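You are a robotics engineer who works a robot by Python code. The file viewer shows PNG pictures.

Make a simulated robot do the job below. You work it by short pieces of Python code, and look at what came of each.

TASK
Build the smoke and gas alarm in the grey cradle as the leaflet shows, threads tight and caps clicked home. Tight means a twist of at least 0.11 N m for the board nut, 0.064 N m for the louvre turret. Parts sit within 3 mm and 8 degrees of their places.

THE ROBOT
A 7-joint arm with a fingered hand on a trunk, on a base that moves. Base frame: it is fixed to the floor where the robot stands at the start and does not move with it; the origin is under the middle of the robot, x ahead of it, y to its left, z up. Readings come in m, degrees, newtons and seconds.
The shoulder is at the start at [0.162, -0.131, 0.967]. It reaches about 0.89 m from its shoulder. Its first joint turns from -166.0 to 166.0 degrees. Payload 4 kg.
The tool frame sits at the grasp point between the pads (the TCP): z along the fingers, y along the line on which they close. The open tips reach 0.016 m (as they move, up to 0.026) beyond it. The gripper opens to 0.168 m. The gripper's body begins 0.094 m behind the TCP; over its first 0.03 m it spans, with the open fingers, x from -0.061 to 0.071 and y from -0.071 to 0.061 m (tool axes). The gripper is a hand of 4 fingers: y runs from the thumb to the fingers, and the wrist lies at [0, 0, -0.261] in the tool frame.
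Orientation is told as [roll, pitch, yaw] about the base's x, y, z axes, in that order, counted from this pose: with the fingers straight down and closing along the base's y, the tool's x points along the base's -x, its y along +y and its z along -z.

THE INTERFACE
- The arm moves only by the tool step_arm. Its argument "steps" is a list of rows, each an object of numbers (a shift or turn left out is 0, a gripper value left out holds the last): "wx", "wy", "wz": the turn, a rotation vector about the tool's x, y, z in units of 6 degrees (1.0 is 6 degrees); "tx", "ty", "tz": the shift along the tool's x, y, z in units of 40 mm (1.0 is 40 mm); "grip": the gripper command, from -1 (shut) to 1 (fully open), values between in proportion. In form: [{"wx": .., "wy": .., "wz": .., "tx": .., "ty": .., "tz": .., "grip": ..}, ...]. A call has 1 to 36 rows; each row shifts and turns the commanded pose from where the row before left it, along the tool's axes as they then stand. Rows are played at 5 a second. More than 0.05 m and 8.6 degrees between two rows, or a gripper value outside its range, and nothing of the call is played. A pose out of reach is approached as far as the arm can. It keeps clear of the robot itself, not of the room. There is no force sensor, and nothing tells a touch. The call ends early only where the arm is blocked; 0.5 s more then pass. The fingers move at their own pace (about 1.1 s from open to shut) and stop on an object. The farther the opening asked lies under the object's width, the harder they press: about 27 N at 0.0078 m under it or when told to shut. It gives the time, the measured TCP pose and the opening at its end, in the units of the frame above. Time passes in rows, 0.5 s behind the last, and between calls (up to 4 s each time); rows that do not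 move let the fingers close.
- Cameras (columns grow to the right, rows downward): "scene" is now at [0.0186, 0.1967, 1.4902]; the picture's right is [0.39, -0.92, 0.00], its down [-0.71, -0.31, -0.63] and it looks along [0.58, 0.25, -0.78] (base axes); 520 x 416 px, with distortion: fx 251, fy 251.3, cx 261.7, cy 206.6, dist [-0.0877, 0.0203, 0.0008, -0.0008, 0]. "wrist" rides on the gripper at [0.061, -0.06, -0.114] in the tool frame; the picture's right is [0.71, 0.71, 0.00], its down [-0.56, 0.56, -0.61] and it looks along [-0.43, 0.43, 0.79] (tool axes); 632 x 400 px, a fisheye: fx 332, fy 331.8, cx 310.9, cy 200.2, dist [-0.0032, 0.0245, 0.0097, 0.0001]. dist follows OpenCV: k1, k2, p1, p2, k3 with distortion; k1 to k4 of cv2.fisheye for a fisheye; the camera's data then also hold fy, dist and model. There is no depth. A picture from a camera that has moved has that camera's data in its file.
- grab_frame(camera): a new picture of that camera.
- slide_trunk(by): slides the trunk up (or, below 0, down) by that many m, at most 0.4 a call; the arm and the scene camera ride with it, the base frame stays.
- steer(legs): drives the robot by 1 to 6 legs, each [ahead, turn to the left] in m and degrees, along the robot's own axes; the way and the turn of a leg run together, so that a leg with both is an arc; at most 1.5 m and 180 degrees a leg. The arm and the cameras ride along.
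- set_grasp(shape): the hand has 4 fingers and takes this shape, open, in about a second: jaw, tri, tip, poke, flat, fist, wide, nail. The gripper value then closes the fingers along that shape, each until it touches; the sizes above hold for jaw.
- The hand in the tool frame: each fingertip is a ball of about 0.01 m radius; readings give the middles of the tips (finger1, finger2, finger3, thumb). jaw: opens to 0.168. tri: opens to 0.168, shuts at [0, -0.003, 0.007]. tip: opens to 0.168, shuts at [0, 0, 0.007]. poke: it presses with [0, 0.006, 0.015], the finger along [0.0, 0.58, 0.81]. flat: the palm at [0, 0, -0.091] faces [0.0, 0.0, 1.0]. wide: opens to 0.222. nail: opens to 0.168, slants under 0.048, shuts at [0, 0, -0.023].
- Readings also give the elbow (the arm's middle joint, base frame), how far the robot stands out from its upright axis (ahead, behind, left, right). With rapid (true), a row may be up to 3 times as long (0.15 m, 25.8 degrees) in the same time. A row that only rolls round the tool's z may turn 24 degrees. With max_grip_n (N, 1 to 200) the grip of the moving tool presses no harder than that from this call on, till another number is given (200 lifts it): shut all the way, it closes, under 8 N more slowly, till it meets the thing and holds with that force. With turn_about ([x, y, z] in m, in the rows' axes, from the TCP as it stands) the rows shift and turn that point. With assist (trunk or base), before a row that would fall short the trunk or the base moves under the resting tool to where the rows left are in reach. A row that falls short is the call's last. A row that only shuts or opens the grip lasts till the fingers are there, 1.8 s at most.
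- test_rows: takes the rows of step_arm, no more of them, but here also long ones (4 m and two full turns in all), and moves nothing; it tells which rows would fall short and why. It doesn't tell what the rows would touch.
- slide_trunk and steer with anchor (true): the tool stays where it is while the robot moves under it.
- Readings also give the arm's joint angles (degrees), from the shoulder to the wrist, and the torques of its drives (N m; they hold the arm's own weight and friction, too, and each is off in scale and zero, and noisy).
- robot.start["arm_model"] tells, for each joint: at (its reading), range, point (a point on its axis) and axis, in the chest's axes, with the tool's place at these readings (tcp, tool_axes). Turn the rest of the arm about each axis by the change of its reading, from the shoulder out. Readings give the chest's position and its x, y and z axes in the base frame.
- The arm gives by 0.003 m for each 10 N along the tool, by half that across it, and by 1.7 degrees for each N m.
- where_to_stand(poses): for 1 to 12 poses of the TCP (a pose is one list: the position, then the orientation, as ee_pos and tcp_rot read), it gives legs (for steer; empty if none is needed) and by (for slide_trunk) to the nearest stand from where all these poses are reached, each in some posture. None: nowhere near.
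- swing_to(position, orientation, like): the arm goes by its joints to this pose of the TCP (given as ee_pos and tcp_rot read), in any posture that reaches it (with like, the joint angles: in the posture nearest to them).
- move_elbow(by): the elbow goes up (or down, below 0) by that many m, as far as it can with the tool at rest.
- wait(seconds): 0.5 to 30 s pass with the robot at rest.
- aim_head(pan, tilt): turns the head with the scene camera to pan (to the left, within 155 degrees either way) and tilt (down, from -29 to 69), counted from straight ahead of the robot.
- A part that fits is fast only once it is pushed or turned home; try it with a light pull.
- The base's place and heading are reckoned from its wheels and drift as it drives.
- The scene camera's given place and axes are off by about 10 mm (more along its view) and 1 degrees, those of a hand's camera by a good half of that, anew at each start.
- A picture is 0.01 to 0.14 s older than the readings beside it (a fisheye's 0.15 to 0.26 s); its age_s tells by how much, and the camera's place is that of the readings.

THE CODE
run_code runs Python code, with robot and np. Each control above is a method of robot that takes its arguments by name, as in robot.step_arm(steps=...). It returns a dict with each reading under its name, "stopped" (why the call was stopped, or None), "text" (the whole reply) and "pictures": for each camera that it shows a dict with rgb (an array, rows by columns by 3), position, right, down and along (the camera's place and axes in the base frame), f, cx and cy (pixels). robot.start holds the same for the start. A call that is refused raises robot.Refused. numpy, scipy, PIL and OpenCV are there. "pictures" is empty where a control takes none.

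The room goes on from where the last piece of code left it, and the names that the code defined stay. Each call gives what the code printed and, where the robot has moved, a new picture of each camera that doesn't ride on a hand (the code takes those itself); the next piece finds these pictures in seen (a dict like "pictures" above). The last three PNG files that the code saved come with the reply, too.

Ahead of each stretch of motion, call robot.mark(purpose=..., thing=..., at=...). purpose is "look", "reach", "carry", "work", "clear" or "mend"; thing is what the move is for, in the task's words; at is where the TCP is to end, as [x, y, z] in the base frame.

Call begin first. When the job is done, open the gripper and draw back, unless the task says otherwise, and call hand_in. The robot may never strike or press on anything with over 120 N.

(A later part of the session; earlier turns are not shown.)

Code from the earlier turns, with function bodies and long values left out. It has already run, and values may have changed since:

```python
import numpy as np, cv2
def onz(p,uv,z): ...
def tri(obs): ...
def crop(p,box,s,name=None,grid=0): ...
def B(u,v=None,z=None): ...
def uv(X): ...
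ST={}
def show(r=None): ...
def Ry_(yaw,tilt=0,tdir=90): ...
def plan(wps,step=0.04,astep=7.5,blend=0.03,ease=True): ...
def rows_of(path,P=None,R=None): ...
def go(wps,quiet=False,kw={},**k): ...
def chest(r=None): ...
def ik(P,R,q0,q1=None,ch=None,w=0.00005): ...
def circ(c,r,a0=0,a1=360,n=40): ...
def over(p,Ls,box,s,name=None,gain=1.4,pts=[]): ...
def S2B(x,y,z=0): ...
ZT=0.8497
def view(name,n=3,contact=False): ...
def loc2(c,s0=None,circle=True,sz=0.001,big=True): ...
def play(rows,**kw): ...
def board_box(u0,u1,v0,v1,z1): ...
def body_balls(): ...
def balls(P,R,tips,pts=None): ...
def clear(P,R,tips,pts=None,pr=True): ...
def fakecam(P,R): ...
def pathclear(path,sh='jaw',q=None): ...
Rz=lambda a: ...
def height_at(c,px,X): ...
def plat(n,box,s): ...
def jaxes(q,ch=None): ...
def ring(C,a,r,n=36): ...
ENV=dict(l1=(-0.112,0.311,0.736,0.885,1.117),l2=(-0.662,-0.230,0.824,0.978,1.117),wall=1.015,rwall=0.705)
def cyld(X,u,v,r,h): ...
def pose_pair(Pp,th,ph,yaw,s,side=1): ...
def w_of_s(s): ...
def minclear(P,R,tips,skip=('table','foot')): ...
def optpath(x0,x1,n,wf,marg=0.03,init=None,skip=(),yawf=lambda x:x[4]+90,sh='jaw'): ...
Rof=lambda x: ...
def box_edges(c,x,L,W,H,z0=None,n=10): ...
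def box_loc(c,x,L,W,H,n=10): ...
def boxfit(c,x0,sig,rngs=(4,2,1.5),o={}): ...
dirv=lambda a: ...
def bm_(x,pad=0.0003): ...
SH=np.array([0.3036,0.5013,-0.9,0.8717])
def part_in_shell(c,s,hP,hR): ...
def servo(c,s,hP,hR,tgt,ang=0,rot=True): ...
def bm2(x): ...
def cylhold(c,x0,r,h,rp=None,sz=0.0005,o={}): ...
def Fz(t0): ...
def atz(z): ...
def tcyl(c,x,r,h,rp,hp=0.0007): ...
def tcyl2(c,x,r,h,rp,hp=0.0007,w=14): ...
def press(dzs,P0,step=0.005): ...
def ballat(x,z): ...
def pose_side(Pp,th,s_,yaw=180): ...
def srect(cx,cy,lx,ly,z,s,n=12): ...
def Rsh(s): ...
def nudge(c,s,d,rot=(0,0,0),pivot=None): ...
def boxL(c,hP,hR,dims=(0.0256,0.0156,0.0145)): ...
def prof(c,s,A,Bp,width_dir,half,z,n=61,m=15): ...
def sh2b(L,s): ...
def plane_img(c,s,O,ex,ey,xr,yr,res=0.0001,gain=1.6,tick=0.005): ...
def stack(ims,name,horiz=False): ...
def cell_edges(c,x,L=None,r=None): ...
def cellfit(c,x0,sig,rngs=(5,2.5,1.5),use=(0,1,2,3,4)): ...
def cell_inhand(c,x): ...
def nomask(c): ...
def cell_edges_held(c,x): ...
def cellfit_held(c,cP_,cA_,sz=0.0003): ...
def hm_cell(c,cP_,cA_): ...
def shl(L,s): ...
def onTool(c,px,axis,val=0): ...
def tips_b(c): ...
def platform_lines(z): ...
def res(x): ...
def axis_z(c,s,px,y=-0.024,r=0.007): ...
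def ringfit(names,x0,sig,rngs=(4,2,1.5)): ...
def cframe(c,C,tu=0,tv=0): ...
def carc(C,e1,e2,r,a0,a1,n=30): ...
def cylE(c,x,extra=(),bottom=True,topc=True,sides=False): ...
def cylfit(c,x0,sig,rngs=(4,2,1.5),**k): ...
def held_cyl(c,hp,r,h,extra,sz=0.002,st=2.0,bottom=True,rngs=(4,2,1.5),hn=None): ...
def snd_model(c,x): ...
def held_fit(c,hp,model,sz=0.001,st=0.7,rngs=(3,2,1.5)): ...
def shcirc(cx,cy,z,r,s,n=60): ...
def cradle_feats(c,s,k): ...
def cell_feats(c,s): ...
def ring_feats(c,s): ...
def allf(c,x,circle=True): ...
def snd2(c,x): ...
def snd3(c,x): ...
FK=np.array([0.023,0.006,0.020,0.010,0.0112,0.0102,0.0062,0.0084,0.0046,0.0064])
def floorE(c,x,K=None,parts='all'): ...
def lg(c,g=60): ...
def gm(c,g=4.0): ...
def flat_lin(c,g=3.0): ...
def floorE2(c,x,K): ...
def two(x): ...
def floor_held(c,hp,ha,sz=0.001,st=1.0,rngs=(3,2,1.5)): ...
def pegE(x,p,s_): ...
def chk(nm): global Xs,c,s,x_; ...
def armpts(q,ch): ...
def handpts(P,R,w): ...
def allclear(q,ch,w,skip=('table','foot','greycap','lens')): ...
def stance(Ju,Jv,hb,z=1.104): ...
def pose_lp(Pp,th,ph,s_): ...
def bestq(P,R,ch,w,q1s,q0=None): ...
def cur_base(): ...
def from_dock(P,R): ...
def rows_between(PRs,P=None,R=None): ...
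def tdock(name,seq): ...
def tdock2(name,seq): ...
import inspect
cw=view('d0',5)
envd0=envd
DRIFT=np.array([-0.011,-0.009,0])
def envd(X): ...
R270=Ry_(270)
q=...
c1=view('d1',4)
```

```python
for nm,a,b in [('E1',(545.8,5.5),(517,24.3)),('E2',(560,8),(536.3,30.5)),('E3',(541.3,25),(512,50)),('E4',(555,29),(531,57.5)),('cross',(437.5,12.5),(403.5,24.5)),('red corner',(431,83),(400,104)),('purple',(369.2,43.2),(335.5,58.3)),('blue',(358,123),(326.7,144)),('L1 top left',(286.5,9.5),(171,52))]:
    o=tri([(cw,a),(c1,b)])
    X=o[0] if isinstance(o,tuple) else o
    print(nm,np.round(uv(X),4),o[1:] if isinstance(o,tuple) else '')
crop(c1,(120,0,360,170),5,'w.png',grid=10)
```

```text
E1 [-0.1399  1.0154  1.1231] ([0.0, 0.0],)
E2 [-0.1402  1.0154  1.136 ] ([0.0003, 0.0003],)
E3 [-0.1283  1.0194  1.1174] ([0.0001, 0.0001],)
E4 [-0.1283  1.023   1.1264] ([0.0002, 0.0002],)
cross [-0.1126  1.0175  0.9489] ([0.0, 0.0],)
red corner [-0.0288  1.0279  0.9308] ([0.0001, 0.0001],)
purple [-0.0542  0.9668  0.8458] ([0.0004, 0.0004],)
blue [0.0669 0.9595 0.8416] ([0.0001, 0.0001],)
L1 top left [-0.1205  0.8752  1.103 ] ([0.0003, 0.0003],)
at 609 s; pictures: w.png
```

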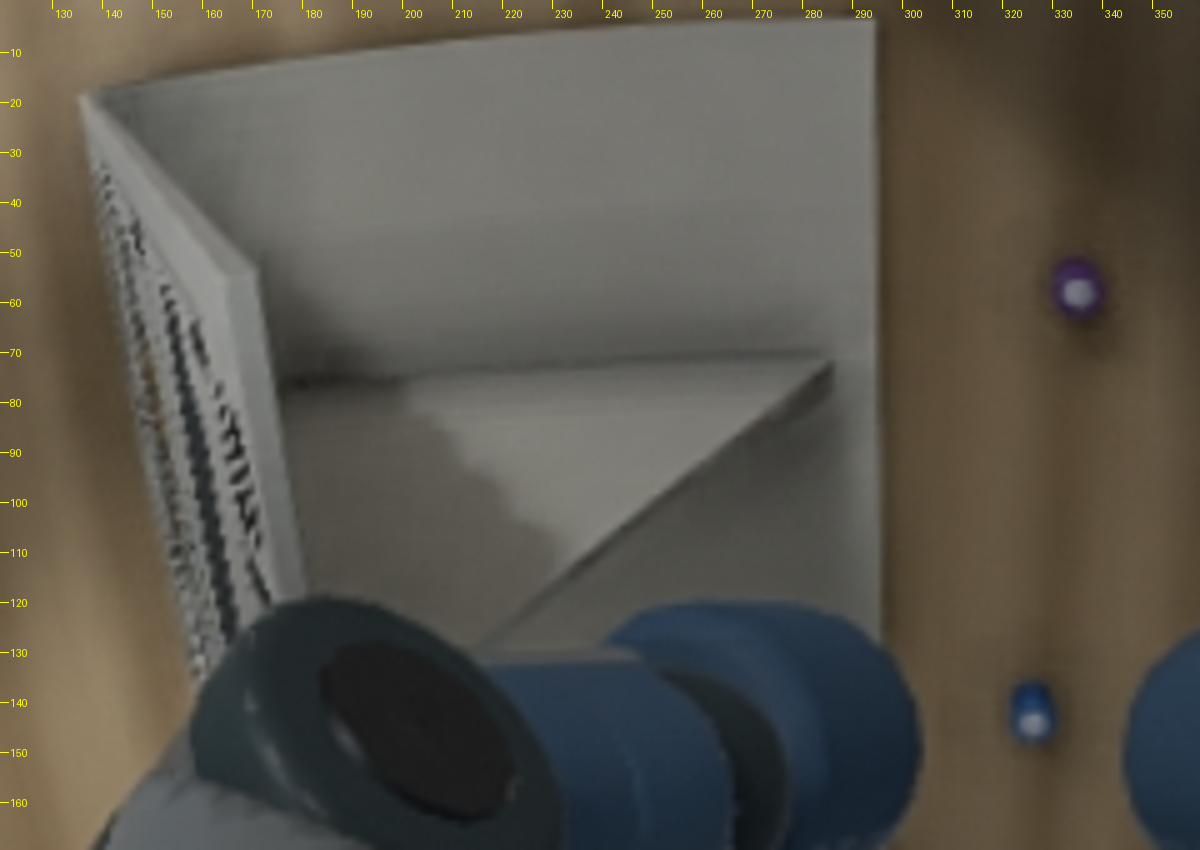

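```python
q=np.array(ST['r']['joint angles'])
for (u_,v_,z_) in [(-0.058,0.942,1.1),(-0.058,0.942,1.05),(-0.058,0.943,1.0),(-0.058,0.944,0.95),(-0.058,0.946,0.91),(-0.058,0.950,0.87)]:
    o=ik(B(u_,v_,z_),R270,q); q=o[0]
    print((u_,v_,z_),np.round(o[0],1),allclear(q,None,0.034))
t0=np.array(ST['r']['joint torques'])
go([dict(P=B(-0.058,0.942,1.04),R=R270),dict(P=B(-0.058,0.9445,0.925),R=R270)],kw=dict(settle=2),step=0.028)
c2=view('d2',4)
print(uv(c2['position']), uv(c2['tP']))
print(allclear(np.array(ST['r']['joint angles']),None,0.034))
crop(c2,(0,0,632,400),2,'w.png',grid=20)
crop(c2,(280,60,400,180),8,'w2.png',grid=10)
```

```text
(-0.058, 0.942, 1.1) [-19.5  32.8  14.6  80.5   0.1  84.9  49.4] {'l1': (17.6, 'fing'), 'l2': (123.7, 'cam'), 'wall': (12.6, 'fing'), 'rwall': (686.9, 'fore'), 'rib': (60.4, 'fing')}
(-0.058, 0.942, 1.05) [-21.2  35.2  15.8  88.8   0.   75.4  48.8] {'l1': (11.7, 'fing'), 'l2': (91.2, 'cam'), 'wall': (12.6, 'fing'), 'rwall': (689.3, 'fore'), 'rib': (47.3, 'fing')}
(-0.058, 0.943, 1.0) [-22.4  36.8  18.7  94.9   0.   66.4  48.4] {'l1': (17.9, 'palm'), 'l2': (75.3, 'cam'), 'wall': (11.6, 'fing'), 'rwall': (691.4, 'fore'), 'rib': (35.3, 'fing')}
(-0.058, 0.944, 0.95) [-23.2  37.9  23.1  99.1   0.   57.8  48.2] {'l1': (32.6, 'j7'), 'l2': (72.2, 'cam'), 'wall': (10.6, 'fing'), 'rwall': (693.1, 'fore'), 'rib': (23.7, 'fing')}
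(-0.058, 0.946, 0.91) [-23.4  38.2  27.7 100.9   0.   51.4  48.1] {'l1': (28.9, 'j7'), 'l2': (74.0, 'cam'), 'wall': (8.6, 'fing'), 'rwall': (694.1, 'fore'), 'rib': (15.9, 'fing')}
(-0.058, 0.95, 0.87) [-23.3  38.1  33.2 101.1   0.   45.7  48.1] {'l1': (20.6, 'J5'), 'l2': (81.3, 'cam'), 'wall': (4.6, 'fing'), 'rwall': (694.7, 'fore'), 'rib': (10.2, 'fing')}
t 611.1 uvz [-0.0584  0.9457  0.9243] rot [-0.1, -0.1, -90.0] w 0.0337 jaw stop None
  q [-37.9, 56.6, 32.6, 89.7, -0.2, 57.9, 44.3] tq [-0.13, 0.08, -15.83, -4.98, -0.05, -0.01, 0.0] chestz 1.1055 base [0.0957 0.3656] 62.7
  err uvz mm [-0.4  1.2 -0.7] deg [-0.14  0.   -0.  ]
[-0.1484  0.9386  1.0423] [-0.0585  0.9449  0.9253]
{'l1': (34.7, 'j7'), 'l2': (72.2, 'cam'), 'wall': (7.3, 'fing'), 'rwall': (697.1, 'fing'), 'rib': (19.8, 'fing')}
at 611 s; pictures: scene, w.png, w2.png
```

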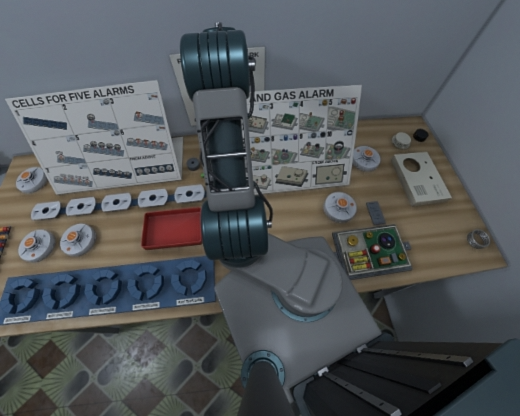

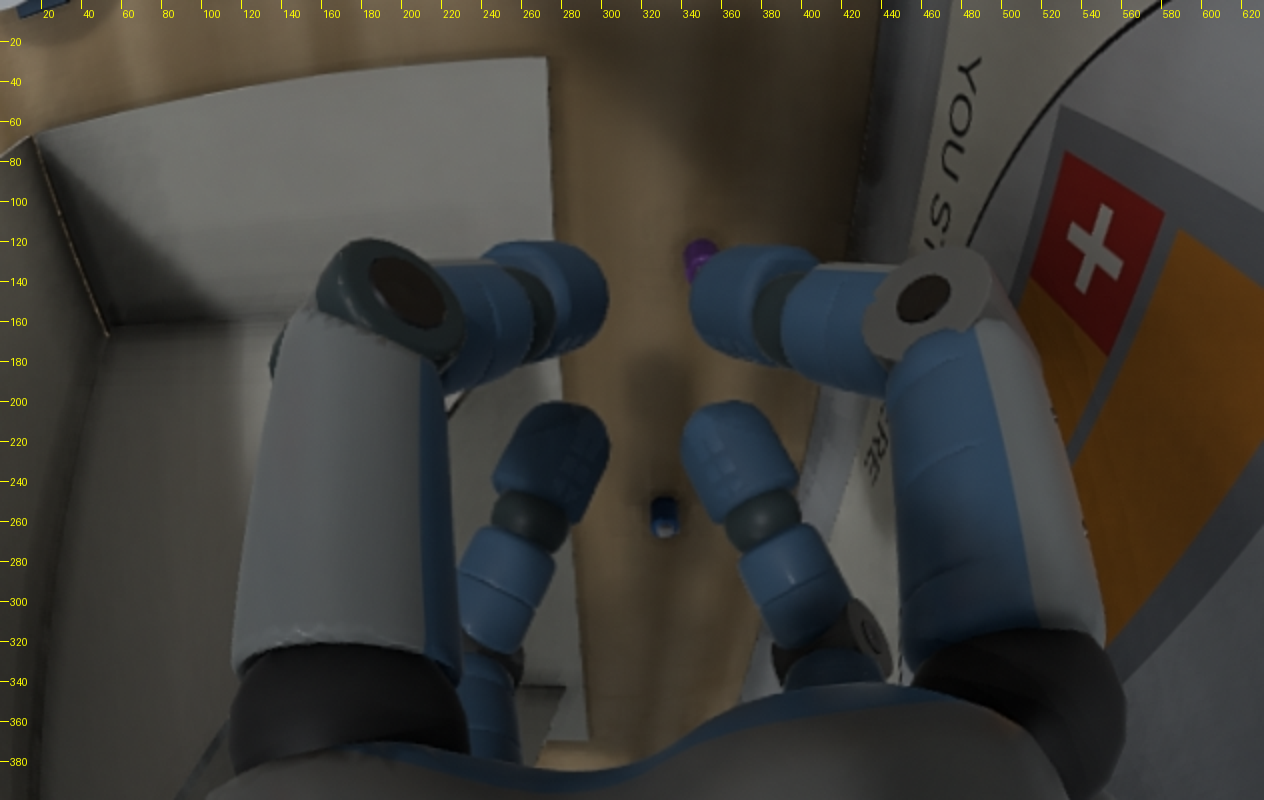

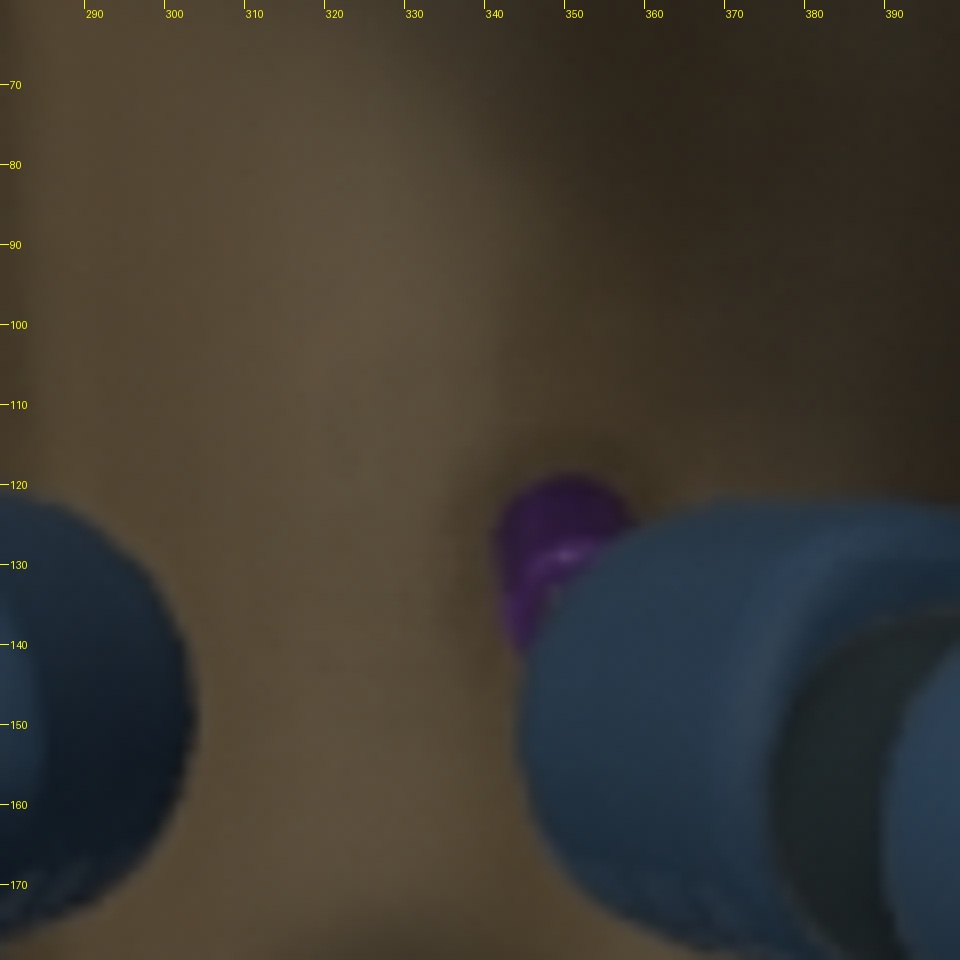

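```python
c2=view('d2',8)
for a,pa in [(cw,(437.5,12.5)),(c1,(403.5,24.5))]:
    o=tri([(a,pa),(c2,(547,123.7))]); print(np.round(uv(o[0]),4),o[1])
print('wall foot',uv(onz(c2,(437,20),ZT)),uv(onz(c2,(424,120),ZT)),uv(onz(c2,(371,345),ZT)))
print('foot',uv(onz(c2,(273,29),ZT+0.003)),uv(onz(c2,(294,370),ZT+0.003)))
print('purple near', uv(onz(c2,(350.5,118.7),ZT)), 'left',uv(onz(c2,(341,127.5),ZT)))
def cylL(u,v,z0,r,h,extra=()):
    Ls=[circ((u,v,z0),r),circ((u,v,z0+h),r)]
    for (rr,dz) in extra: Ls.append(circ((u,v,z0+dz),rr))
    return Ls
crop(c2,(310,235,355,280),20,'w2.png',grid=5)
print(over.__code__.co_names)
```

```text
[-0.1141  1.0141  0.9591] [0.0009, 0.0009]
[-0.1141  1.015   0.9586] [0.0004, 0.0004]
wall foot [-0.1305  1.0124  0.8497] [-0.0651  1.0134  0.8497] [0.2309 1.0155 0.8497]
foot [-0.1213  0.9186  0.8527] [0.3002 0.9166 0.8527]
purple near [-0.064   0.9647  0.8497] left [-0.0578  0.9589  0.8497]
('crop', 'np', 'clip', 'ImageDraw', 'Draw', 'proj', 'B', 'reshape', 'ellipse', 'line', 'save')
at 611 s; pictures: w2.png
```

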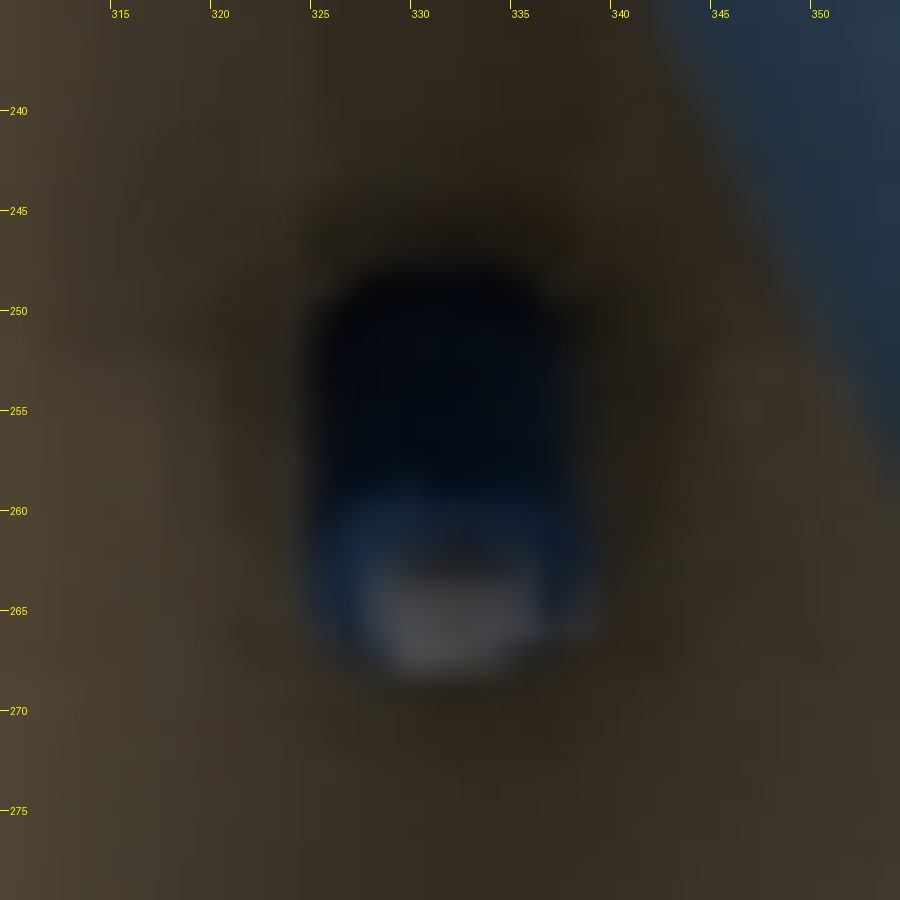

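```python
def cyl_ls(u,v,z0,r,h,nr=0.0035,nh=0.002):
    return [circ(np.array([u,v,z0]),r),circ(np.array([u,v,z0+h]),r),circ(np.array([u,v,z0+h+nh]),nr)]
print('blue near',uv(onz(c2,(331.5,247.8),ZT)),'l',uv(onz(c2,(324.5,252.5),ZT)),'r',uv(onz(c2,(338.3,252.5),ZT)))
a=over(c2,cyl_ls(0.0575,0.9568,ZT,0.006,0.013),(310,235,355,280),14,gain=3)
b=over(c2,cyl_ls(-0.058,0.9647,ZT,0.006,0.013),(330,110,375,155),14,gain=3)
stack([a,b],'w2.png',horiz=True)
```

```text
blue near [0.0512 0.9571 0.8497] l [0.0569 0.9514 0.8497] r [0.0571 0.9631 0.8497]
at 611 s; pictures: w2.png
```

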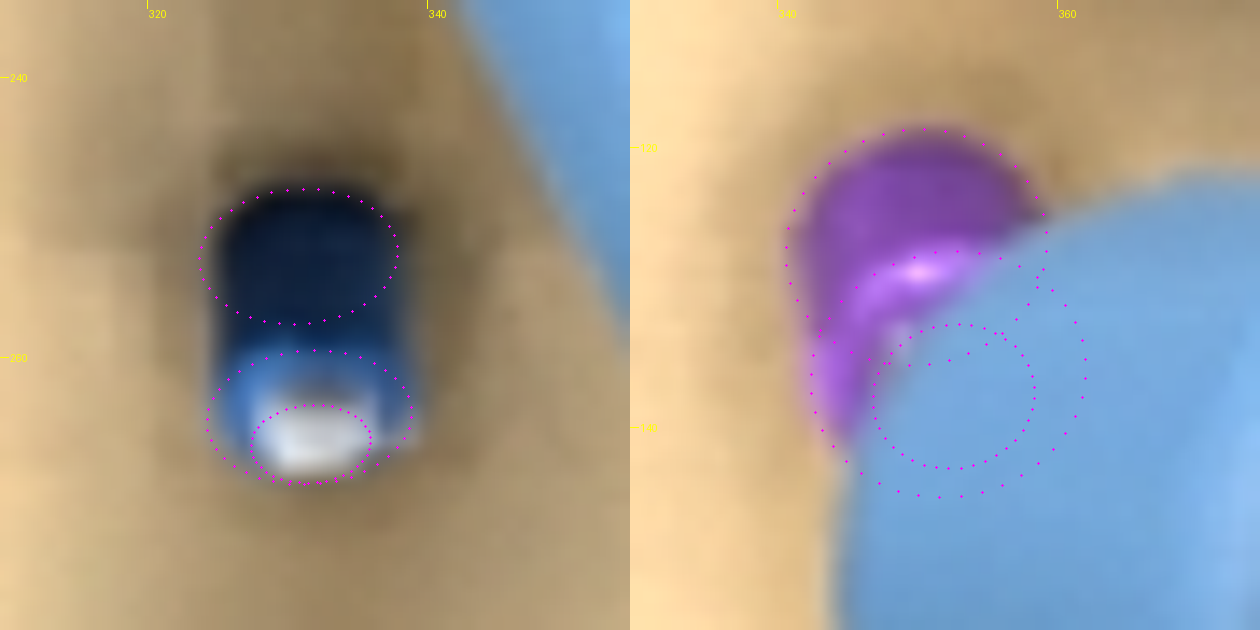

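```python
PURP=np.array([-0.058,0.9647,ZT]); BLUE=np.array([0.0572,0.9572,ZT])
t0=np.array(ST['r']['joint torques'])
go([dict(P=B(-0.058,0.948,0.895),R=R270),dict(P=B(-0.058,0.9488,0.8705),R=R270)],kw=dict(settle=2),step=0.015)
c3=view('d3',6)
print(uv(c3['tP']), 'Fz',Fz(t0))
print(allclear(np.array(ST['r']['joint angles']),None,0.034))
tipsB=np.array([uv(c3['tP']+c3['tR']@t) for t in np.array(c3['tips'])]); print(np.round(tipsB,4))
crop(c3,(0,0,632,400),2,'w.png',grid=20)
over(c3,cyl_ls(*PURP,0.0058,0.013),(300,140,400,240),9,'w2.png',gain=2.2)
```

```text
t 612.8 uvz [-0.0578  0.9504  0.8707] rot [-0.1, -0.1, -90.0] w 0.0337 jaw stop None
  q [-39.1, 58.2, 39.7, 89.5, -0.2, 50.9, 44.0] tq [-0.12, -0.02, -16.69, -4.47, 0.01, -0.03, -0.03] chestz 1.1052 base [0.0957 0.3656] 62.7
  err uvz mm [0.2 1.6 0.2] deg [-0.14  0.   -0.  ]
[-0.0584  0.9495  0.8708] Fz [-0.1  0.5 -0.7]
{'l1': (18.3, 'J5'), 'l2': (82.3, 'cam'), 'wall': (3.0, 'fing'), 'rwall': (695.9, 'fing'), 'rib': (11.6, 'fing')}
[[-0.0777  0.9677  0.8638]
 [-0.0401  0.968   0.864 ]
 [-0.0401  0.9316  0.8637]
 [-0.0774  0.9299  0.8633]]
at 613 s; pictures: scene, w.png, w2.png
```

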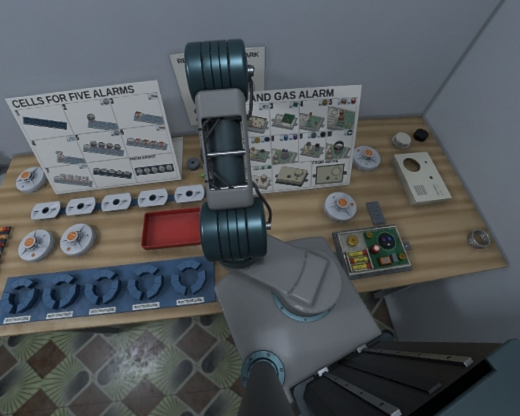

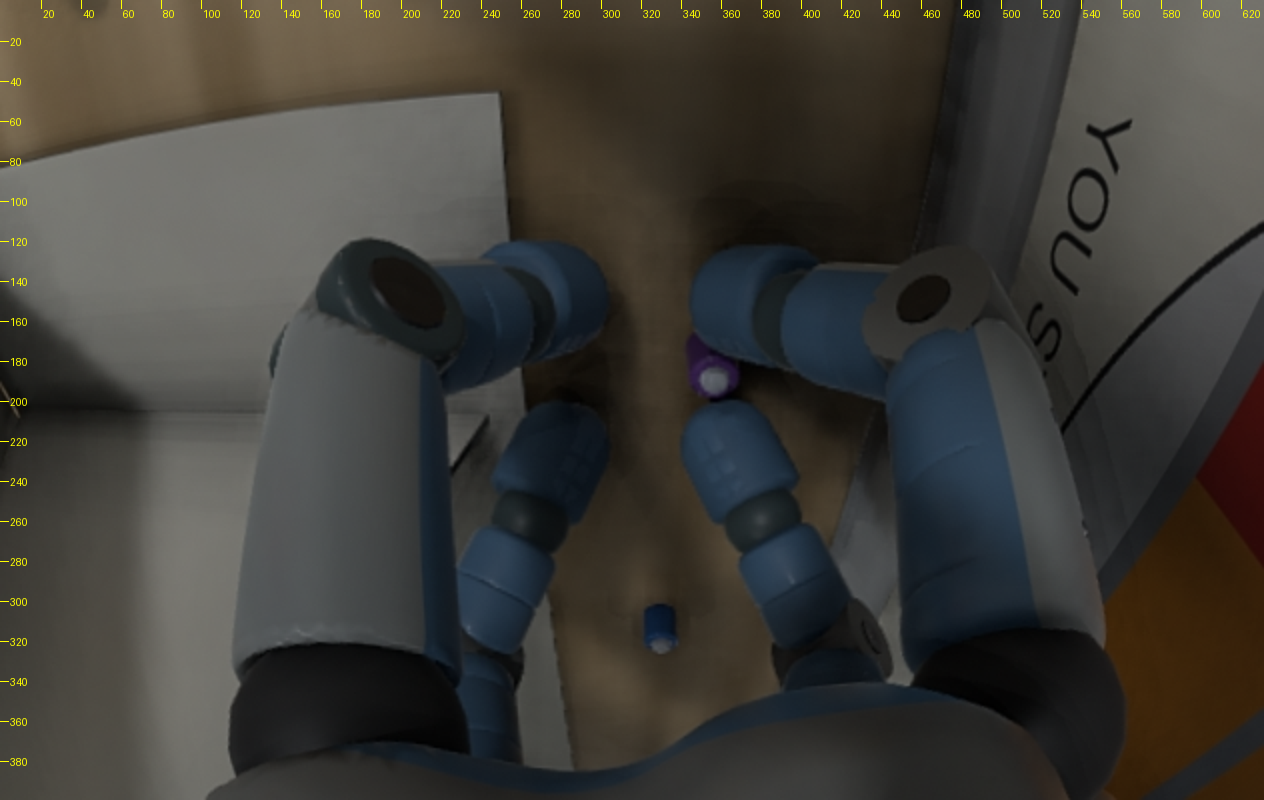

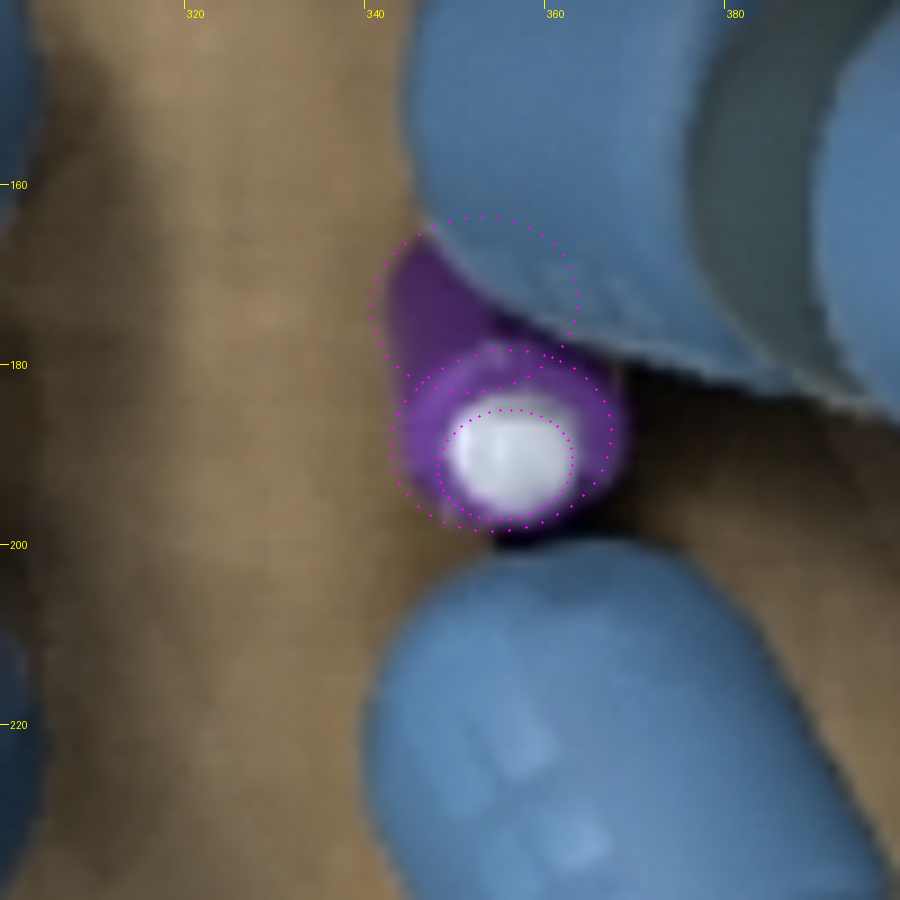

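```python
go([dict(P=B(-0.0577,0.9488,0.8697),R=R270)],kw=dict(settle=0),quiet=True)
r=play([dict(grip=-1),dict(grip=-1),dict(grip=-1)],max_grip_n=6)
show()
c4=view('d4',6)
print(uv(c4['tP']), 'Fz',Fz(t0))
print(np.round(c4['tips'],4))
tipsB=np.array([uv(c4['tP']+c4['tR']@t) for t in np.array(c4['tips'])]); print(np.round(tipsB,4))
crop(c4,(0,0,632,400),2,'w.png',grid=20)
over(c4,cyl_ls(-0.0583,0.9653,ZT,0.0058,0.013),(300,140,400,240),9,'w2.png',gain=2.2)
```

```text
err uvz mm [-0.1  1.6  1. ] deg [-0.14  0.   -0.  ]
t 615.3 q7 44.0 P [-0.0581  0.9485  0.8706] err [-0.4 -0.3  0.9] tq [0.3, 0.07, -16.46, -4.79, 0.01, 0.02, 0.01] tips [[18, 0, 6], [0, 18, 6], [-12, 0, 7], [0, -7, 6]]
t 615.3 uvz [-0.0581  0.9485  0.8706] rot [-0.1, -0.1, -90.0] w 0.005 jaw stop None
  q [-39.1, 58.2, 39.8, 89.6, -0.2, 50.8, 44.0] tq [0.3, 0.07, -16.46, -4.79, 0.01, 0.02, 0.01] chestz 1.1052 base [0.0957 0.3656] 62.7
[-0.0582  0.9488  0.8703] Fz [-0.4  0.3 -0.9]
[[ 0.0177 -0.0003  0.006 ]
 [ 0.0005  0.0176  0.0065]
 [-0.012  -0.0002  0.0067]
 [ 0.0002 -0.0068  0.0063]]
[[-0.0709  0.9611  0.8643]
 [-0.0461  0.9616  0.8638]
 [-0.0498  0.9402  0.8636]
 [-0.0631  0.9442  0.864 ]]
at 615 s; pictures: scene, w.png, w2.png
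```

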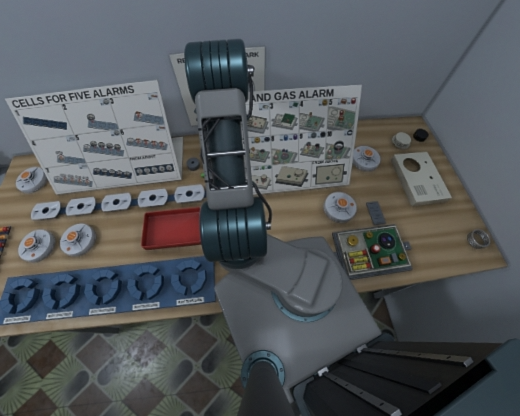

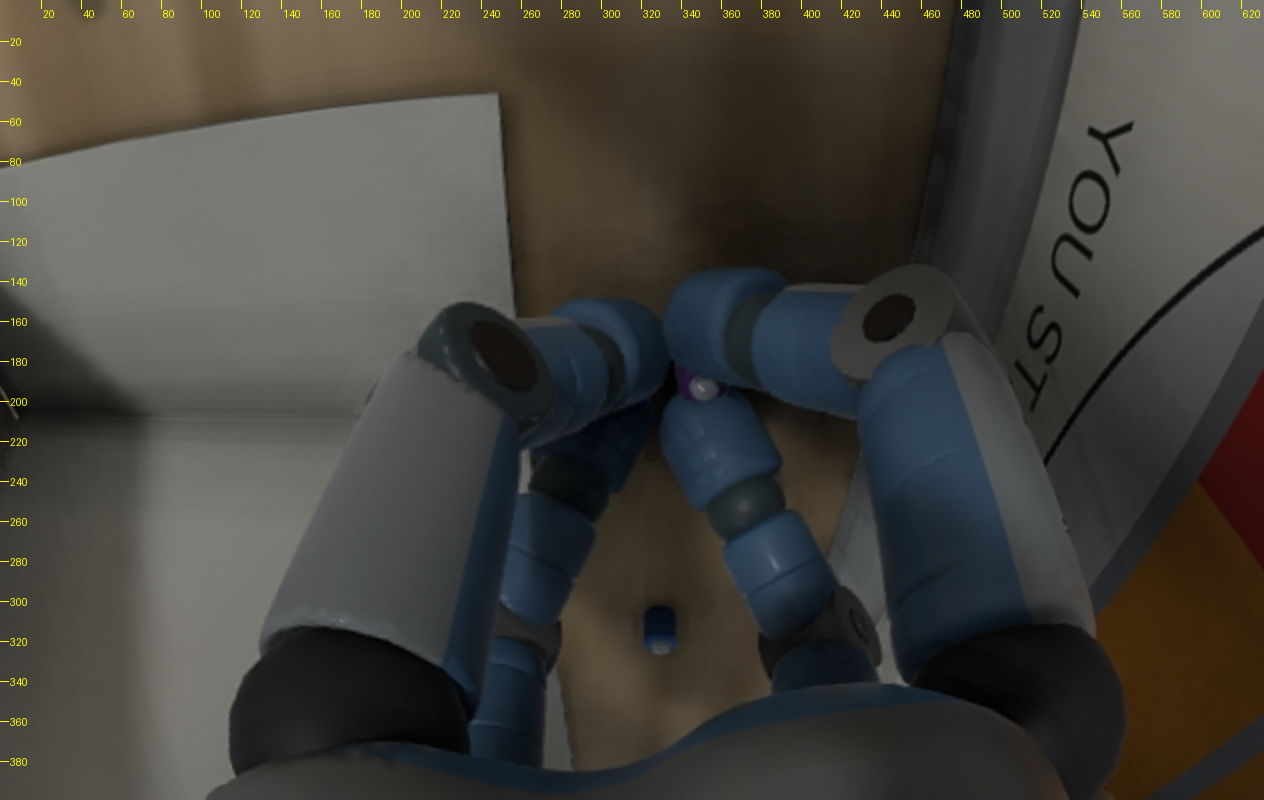

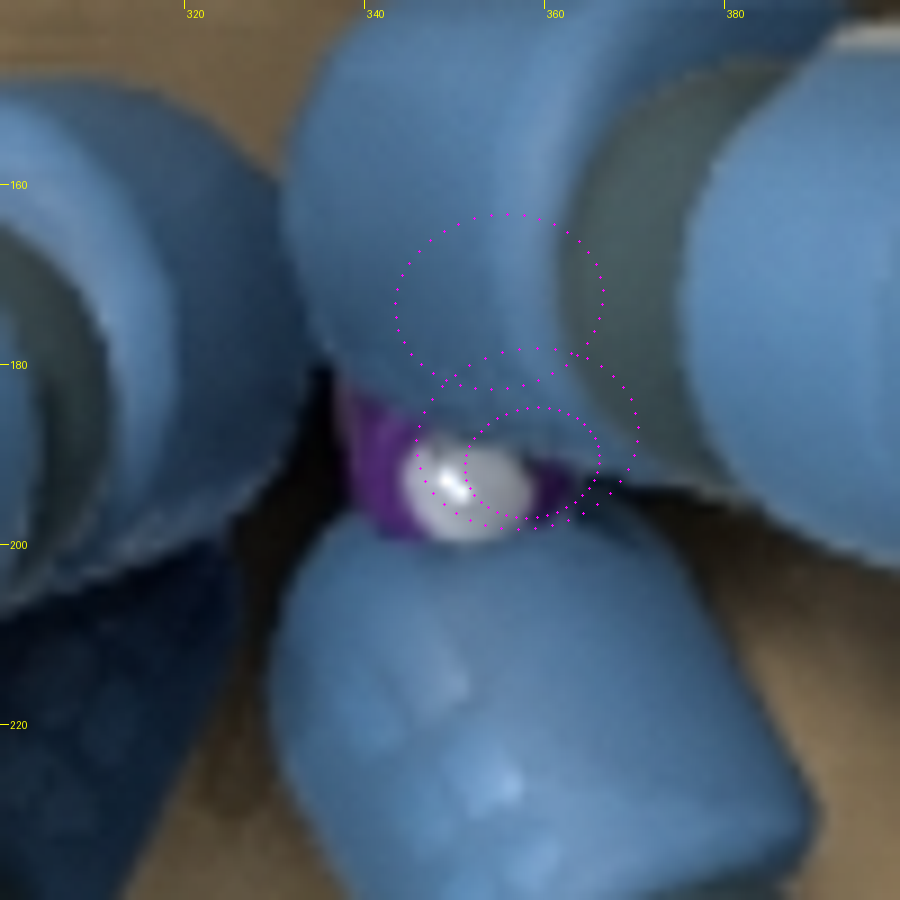

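```python
robot.mark(purpose="carry",thing="purple part",at=list(map(float,B(0.45,0.51,0.871))))
go([dict(P=B(-0.058,0.9465,0.895),R=R270)],kw=dict(settle=2),step=0.007)
c5=view('d5',6)
print(uv(c5['tP'])); print(np.round(c5['tips'],4))
a=over(c4,[],(315,165,385,225),9,gain=2.2)
b=over(c5,[],(315,165,385,225),9,gain=2.2)
stack([a,b],'w2.png',horiz=True)
crop(c5,(0,0,632,400),2,'w.png',grid=20)
```

```text
t 617.0 uvz [-0.0586  0.9472  0.8944] rot [-0.1, -0.1, -90.0] w 0.005 jaw stop None
  q [-39.0, 58.0, 36.5, 89.7, -0.2, 53.9, 44.0] tq [0.3, -0.19, -15.65, -5.18, 0.03, 0.04, 0.01] chestz 1.1052 base [0.0957 0.3656] 62.7
  err uvz mm [-0.6  0.7 -0.6] deg [-0.14  0.   -0.  ]
[-0.0584  0.9469  0.8953]
[[ 0.0177 -0.0003  0.006 ]
 [ 0.0005  0.0176  0.0065]
 [-0.012  -0.0002  0.0067]
 [ 0.0002 -0.0068  0.0063]]
at 617 s; pictures: scene, w2.png, w.png
```

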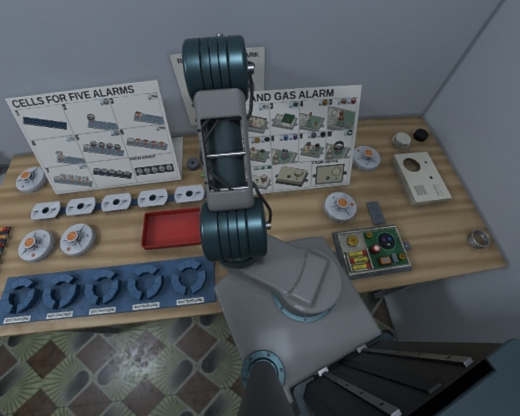

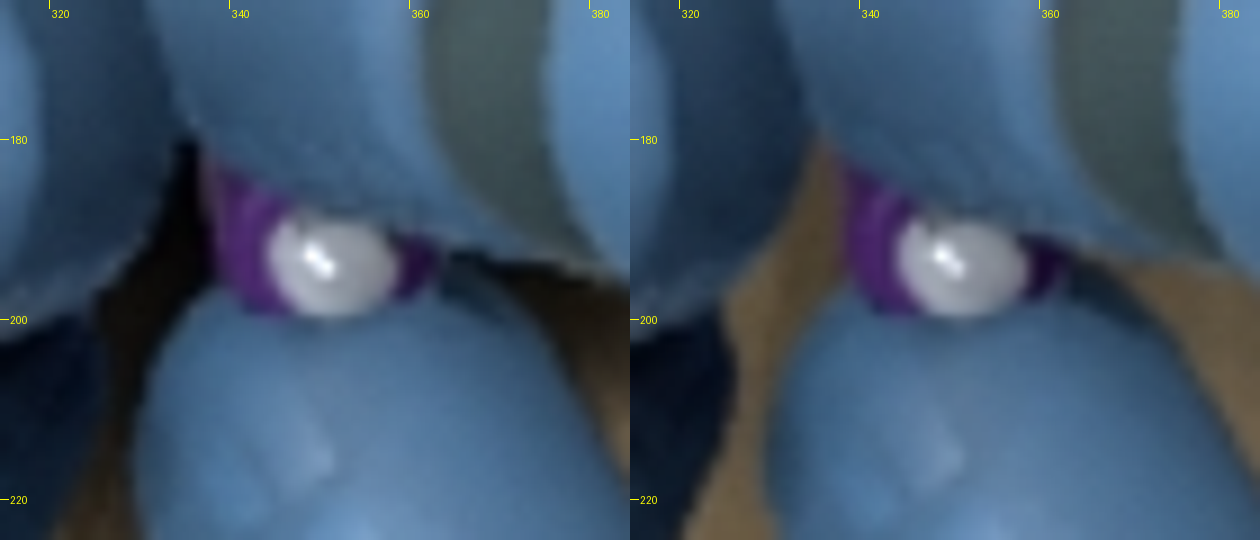

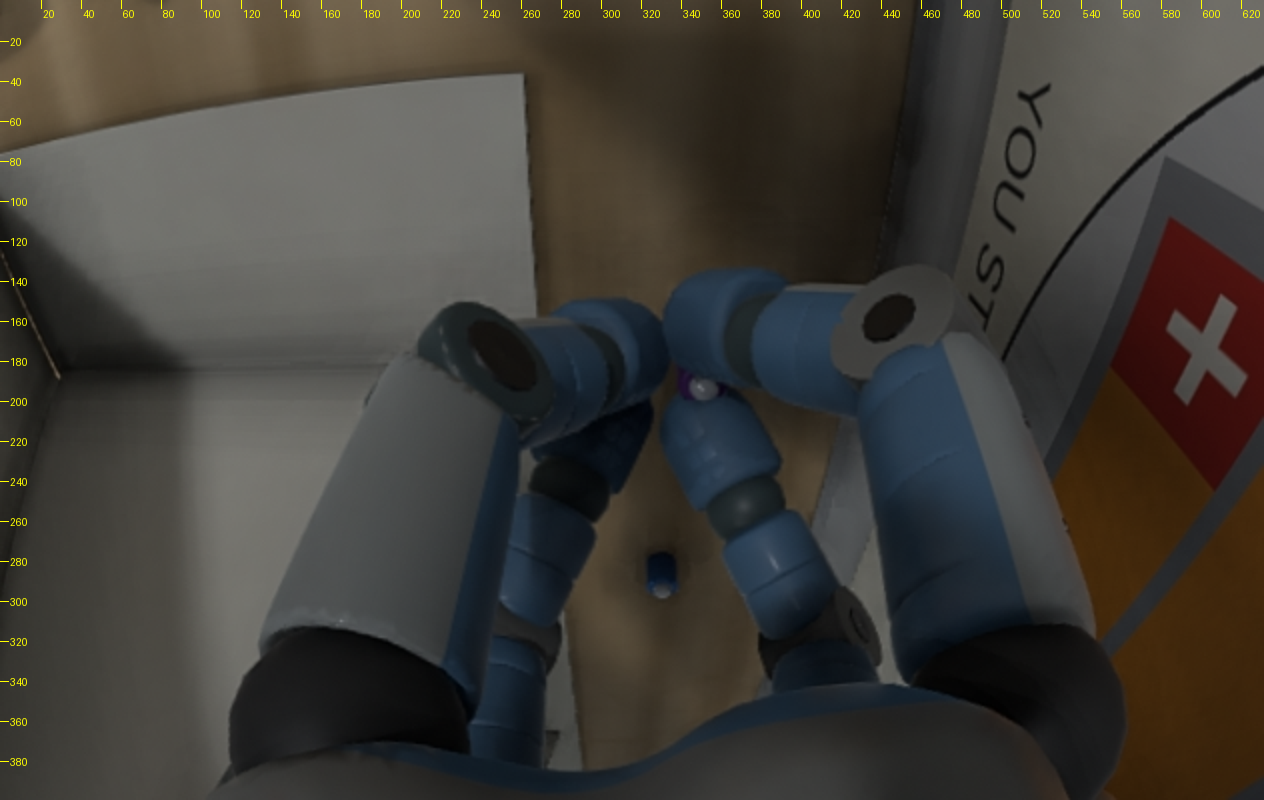

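```python
wps=[dict(P=B(-0.058,0.9435,0.96),R=R270),dict(P=B(-0.058,0.942,1.145),R=R270),dict(P=B(0.0,0.86,1.165),R=R270),dict(P=B(0.14,0.72,1.10),R=R270)]
path=plan(wps,step=0.035)
print(len(path), type(path[0]))
wps2=wps+[dict(P=B(0.33,0.54,1.0),R=R270),dict(P=B(0.45,0.50,0.92),R=R270),dict(P=B(0.45,0.50,0.872),R=R270)]
p2=plan(wps2,step=0.04)
rows=rows_of(p2)
print(len(rows))
print(robot.test_rows(steps=rows[:36])['text'][:800])
q=np.array(ST['r']['joint angles'])
for i,pp_ in enumerate(p2[:22]):
    o=ik(pp_[0],pp_[1],q); q=o[0]
    print(np.round(uv(pp_[0]),3),allclear(q,None,0.02))
```

```text
19 <class 'tuple'>
28
every row is in reach
fingertips at the last pose, as now bent (base frame): [[0.672, 0.054, 0.864], [0.69, 0.036, 0.864], [0.672, 0.024, 0.863], [0.665, 0.036, 0.864]]
[-0.058  0.946  0.905] {'l1': (28.1, 'j7'), 'l2': (74.5, 'cam'), 'wall': (11.9, 'fing'), 'rwall': (699.4, 'fing'), 'rib': (15.7, 'fing')}
[-0.058  0.945  0.935] {'l1': (33.1, 'j7'), 'l2': (72.4, 'cam'), 'wall': (13.2, 'fing'), 'rwall': (699.4, 'fing'), 'rib': (21.8, 'fing')}
[-0.058  0.944  0.975] {'l1': (25.2, 'palm'), 'l2': (72.9, 'cam'), 'wall': (14.4, 'fing'), 'rwall': (699.4, 'fing'), 'rib': (31.0, 'fing')}
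[-0.058  0.943  1.015] {'l1': (20.5, 'palm'), 'l2': (77.6, 'cam'), 'wall': (14.9, 'fing'), 'rwall': (699.4, 'fing'), 'rib': (40.9, 'fing')}
[-0.058  0.943  1.055] {'l1': (14.2, 'fing'), 'l2': (93.6, 'cam'), 'wall': (15.2, 'fing'), 'rwall': (699.4, 'fing'), 'rib': (51.1, 'fing')}
[-0.058  0.942  1.095] {'l1': (17.7, 'fing'), 'l2': (119.7, 'cam'), 'wall': (15.5, 'fing'), 'rwall': (699.4, 'fing'), 'rib': (61.4, 'fing')}
[-0.055  0.937  1.13 ] {'l1': (31.1, 'fing'), 'l2': (144.2, 'fing'), 'wall': (20.6, 'fing'), 'rwall': (696.1, 'fing'), 'rib': (66.6, 'fing')}
[-0.041  0.918  1.15 ] {'l1': (25.6, 'fing'), 'l2': (164.6, 'fing'), 'wall': (40.3, 'fing'), 'rwall': (682.2, 'fing'), 'rib': (58.0, 'fing')}
[-0.019  0.886  1.158] {'l1': (21.1, 'fing'), 'l2': (192.0, 'fing'), 'wall': (71.5, 'fing'), 'rwall': (660.0, 'fing'), 'rib': (31.7, 'fing')}
[0.006 0.856 1.159] {'l1': (22.0, 'fing'), 'l2': (221.5, 'fing'), 'wall': (101.7, 'fing'), 'rwall': (635.9, 'fing'), 'rib': (40.7, 'fing')}
[0.032 0.828 1.15 ] {'l1': (28.2, 'fing'), 'l2': (251.3, 'fing'), 'wall': (129.5, 'fing'), 'rwall': (609.9, 'fing'), 'rib': (42.0, 'fing')}
[0.058 0.802 1.138] {'l1': (45.0, 'fing'), 'l2': (282.6, 'fing'), 'wall': (156.4, 'fing'), 'rwall': (583.0, 'fing'), 'rib': (66.6, 'fing')}
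[0.085 0.775 1.125] {'l1': (62.0, 'fing'), 'l2': (311.6, 'cam'), 'wall': (183.2, 'fing'), 'rwall': (556.2, 'fing'), 'rib': (97.4, 'fing')}
[0.112 0.748 1.113] {'l1': (78.6, 'fing'), 'l2': (342.2, 'cam'), 'wall': (210.0, 'fing'), 'rwall': (528.9, 'J6'), 'rib': (98.6, 'fing')}
[0.139 0.721 1.1  ] {'l1': (95.5, 'fing'), 'l2': (373.2, 'cam'), 'wall': (236.4, 'J6'), 'rwall': (502.3, 'J6'), 'rib': (103.6, 'fing')}
[0.166 0.695 1.086] {'l1': (111.5, 'fing'), 'l2': (403.7, 'cam'), 'wall': (262.2, 'J6'), 'rwall': (475.4, 'fing'), 'rib': (115.4, 'fing')}
[0.193 0.67  1.072] {'l1': (127.0, 'fing'), 'l2': (434.0, 'cam'), 'wall': (288.3, 'fing'), 'rwall': (448.3, 'fing'), 'rib': (131.7, 'fing')}
[0.22  0.644 1.058] {'l1': (142.4, 'fing'), 'l2': (462.2, 'fore'), 'wall': (313.9, 'fing'), 'rwall': (421.2, 'fing'), 'rib': (147.1, 'fing')}
[0.247 0.618 1.044] {'l1': (157.9, 'fing'), 'l2': (463.4, 'fore'), 'wall': (339.6, 'fing'), 'rwall': (394.1, 'fing'), 'rib': (161.4, 'fing')}
[0.274 0.593 1.029] {'l1': (173.4, 'fing'), 'l2': (470.8, 'fore'), 'wall': (365.3, 'fing'), 'rwall': (367.0, 'fing'), 'rib': (177.8, 'fing')}
[0.302 0.567 1.015] {'l1': (188.9, 'fing'), 'l2': (484.6, 'fore'), 'wall': (390.9, 'fing'), 'rwall': (339.9, 'fing'), 'rib': (197.5, 'fing')}
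[0.33  0.545 0.999] {'l1': (200.4, 'fing'), 'l2': (503.9, 'fore'), 'wall': (394.8, 'fore'), 'rwall': (311.7, 'fing'), 'rib': (216.3, 'fing')}
at 617 s; pictures: scene
```

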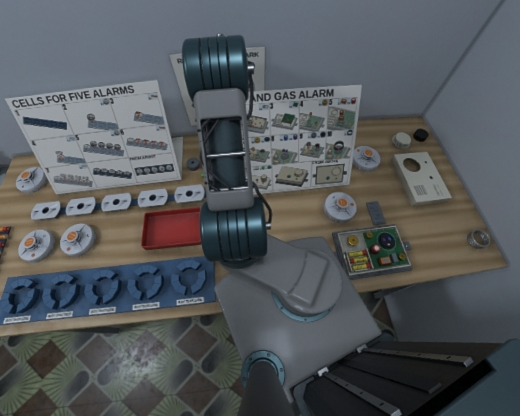

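```python
def chz(): return ST['r']['chest position'][2]
go([dict(P=B(-0.058,0.9435,0.96),R=R270),dict(P=B(-0.058,0.942,1.155),R=R270),dict(P=B(0.0,0.86,1.178),R=R270),dict(P=B(0.14,0.72,1.10),R=R270)],step=0.035,kw=dict(settle=0))
print(chz())
if chz()>1.1015:
    go([dict(P=B(0.33,0.53,0.99),R=R270)],step=0.04,kw=dict(settle=2))
c6=view('d6',5)
crop(c6,(0,0,632,400),2,'w.png',grid=20)
```

```text
t 621.3 uvz [0.141  0.7201 1.1007] rot [-0.1, 0.0, -90.0] w 0.005 jaw stop None
  q [-26.9, 90.3, -13.7, 112.6, -0.5, 81.3, 0.0] tq [0.13, 0.02, -6.19, -5.81, 0.04, 0.1, -0.04] chestz 1.1057 base [0.0957 0.3656] 62.7
  err uvz mm [1.  0.1 0.7] deg [-0.07  0.07  0.  ]
1.1057
t 623.8 uvz [0.3297 0.5298 0.988 ] rot [-0.1, -0.1, -90.0] w 0.005 jaw stop None
  q [-0.7, 117.0, 3.0, 117.8, 0.2, 59.3, -53.5] tq [0.36, 0.04, -8.93, -5.18, 0.15, -0.03, -0.03] chestz 1.1057 base [0.0957 0.3656] 62.7
  err uvz mm [-0.3 -0.2 -2. ] deg [-0.14  0.   -0.  ]
at 624 s; pictures: scene, w.png
```

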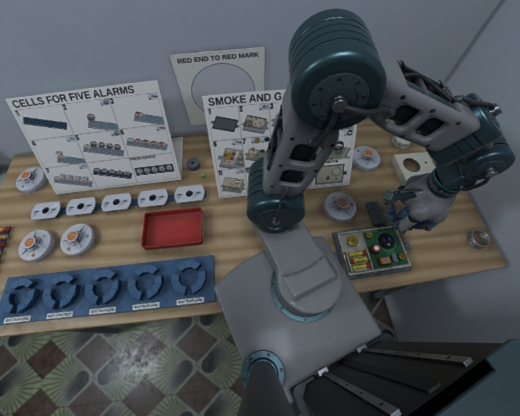

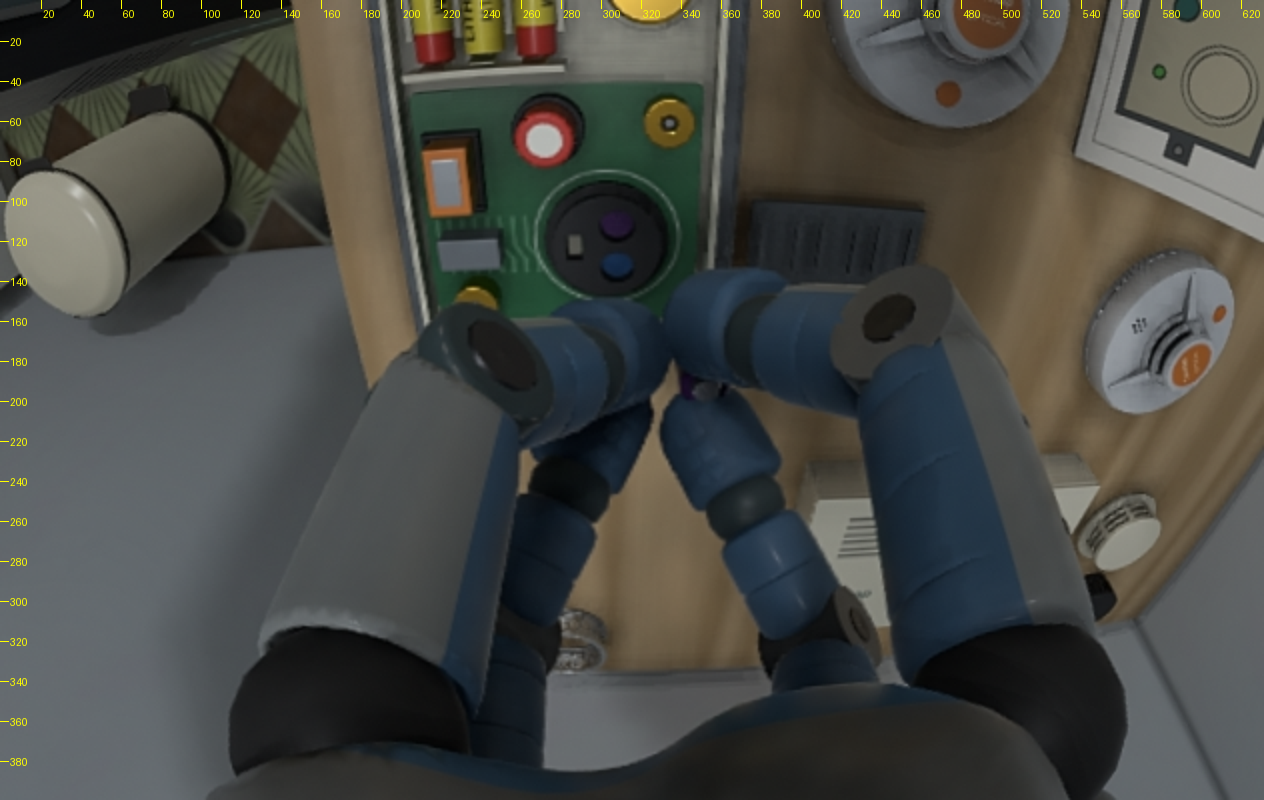

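```python
s0=np.array(SH,float).copy(); 
Xf=uv(onz(c6,(303.5,119.5),SH[3]+0.005)); print(Xf, S2B(0.0457,0.0175))
s0[0]+=Xf[0]-S2B(0.0457,0.0175)[0]; s0[1]+=Xf[1]-S2B(0.0457,0.0175)[1]
o=loc2(c6,s0)
print(o if not isinstance(o,tuple) else o[0])
print(FK)
crop(c6,(255,75,355,165),11,'w2.png',grid=10)
a=over(c5,[],(315,165,385,225),9,gain=2.2)
b=over(c6,[],(315,165,385,225),9,gain=2.2)
stack([a,b],'w3.png',horiz=True)
```

```text
[0.3417 0.5198 0.8768] [0.3469 0.5196 0.8718]
fit [0.2987 0.5013 0.5238 0.871 ] n 135 med 0.2 inl 1.0
[0.2987 0.5013 0.5238 0.871 ]
[0.0235 0.0043 0.0202 0.0092 0.012  0.0101 0.0059 0.0086 0.0041 0.0065]
at 624 s; pictures: w2.png, w3.png
```

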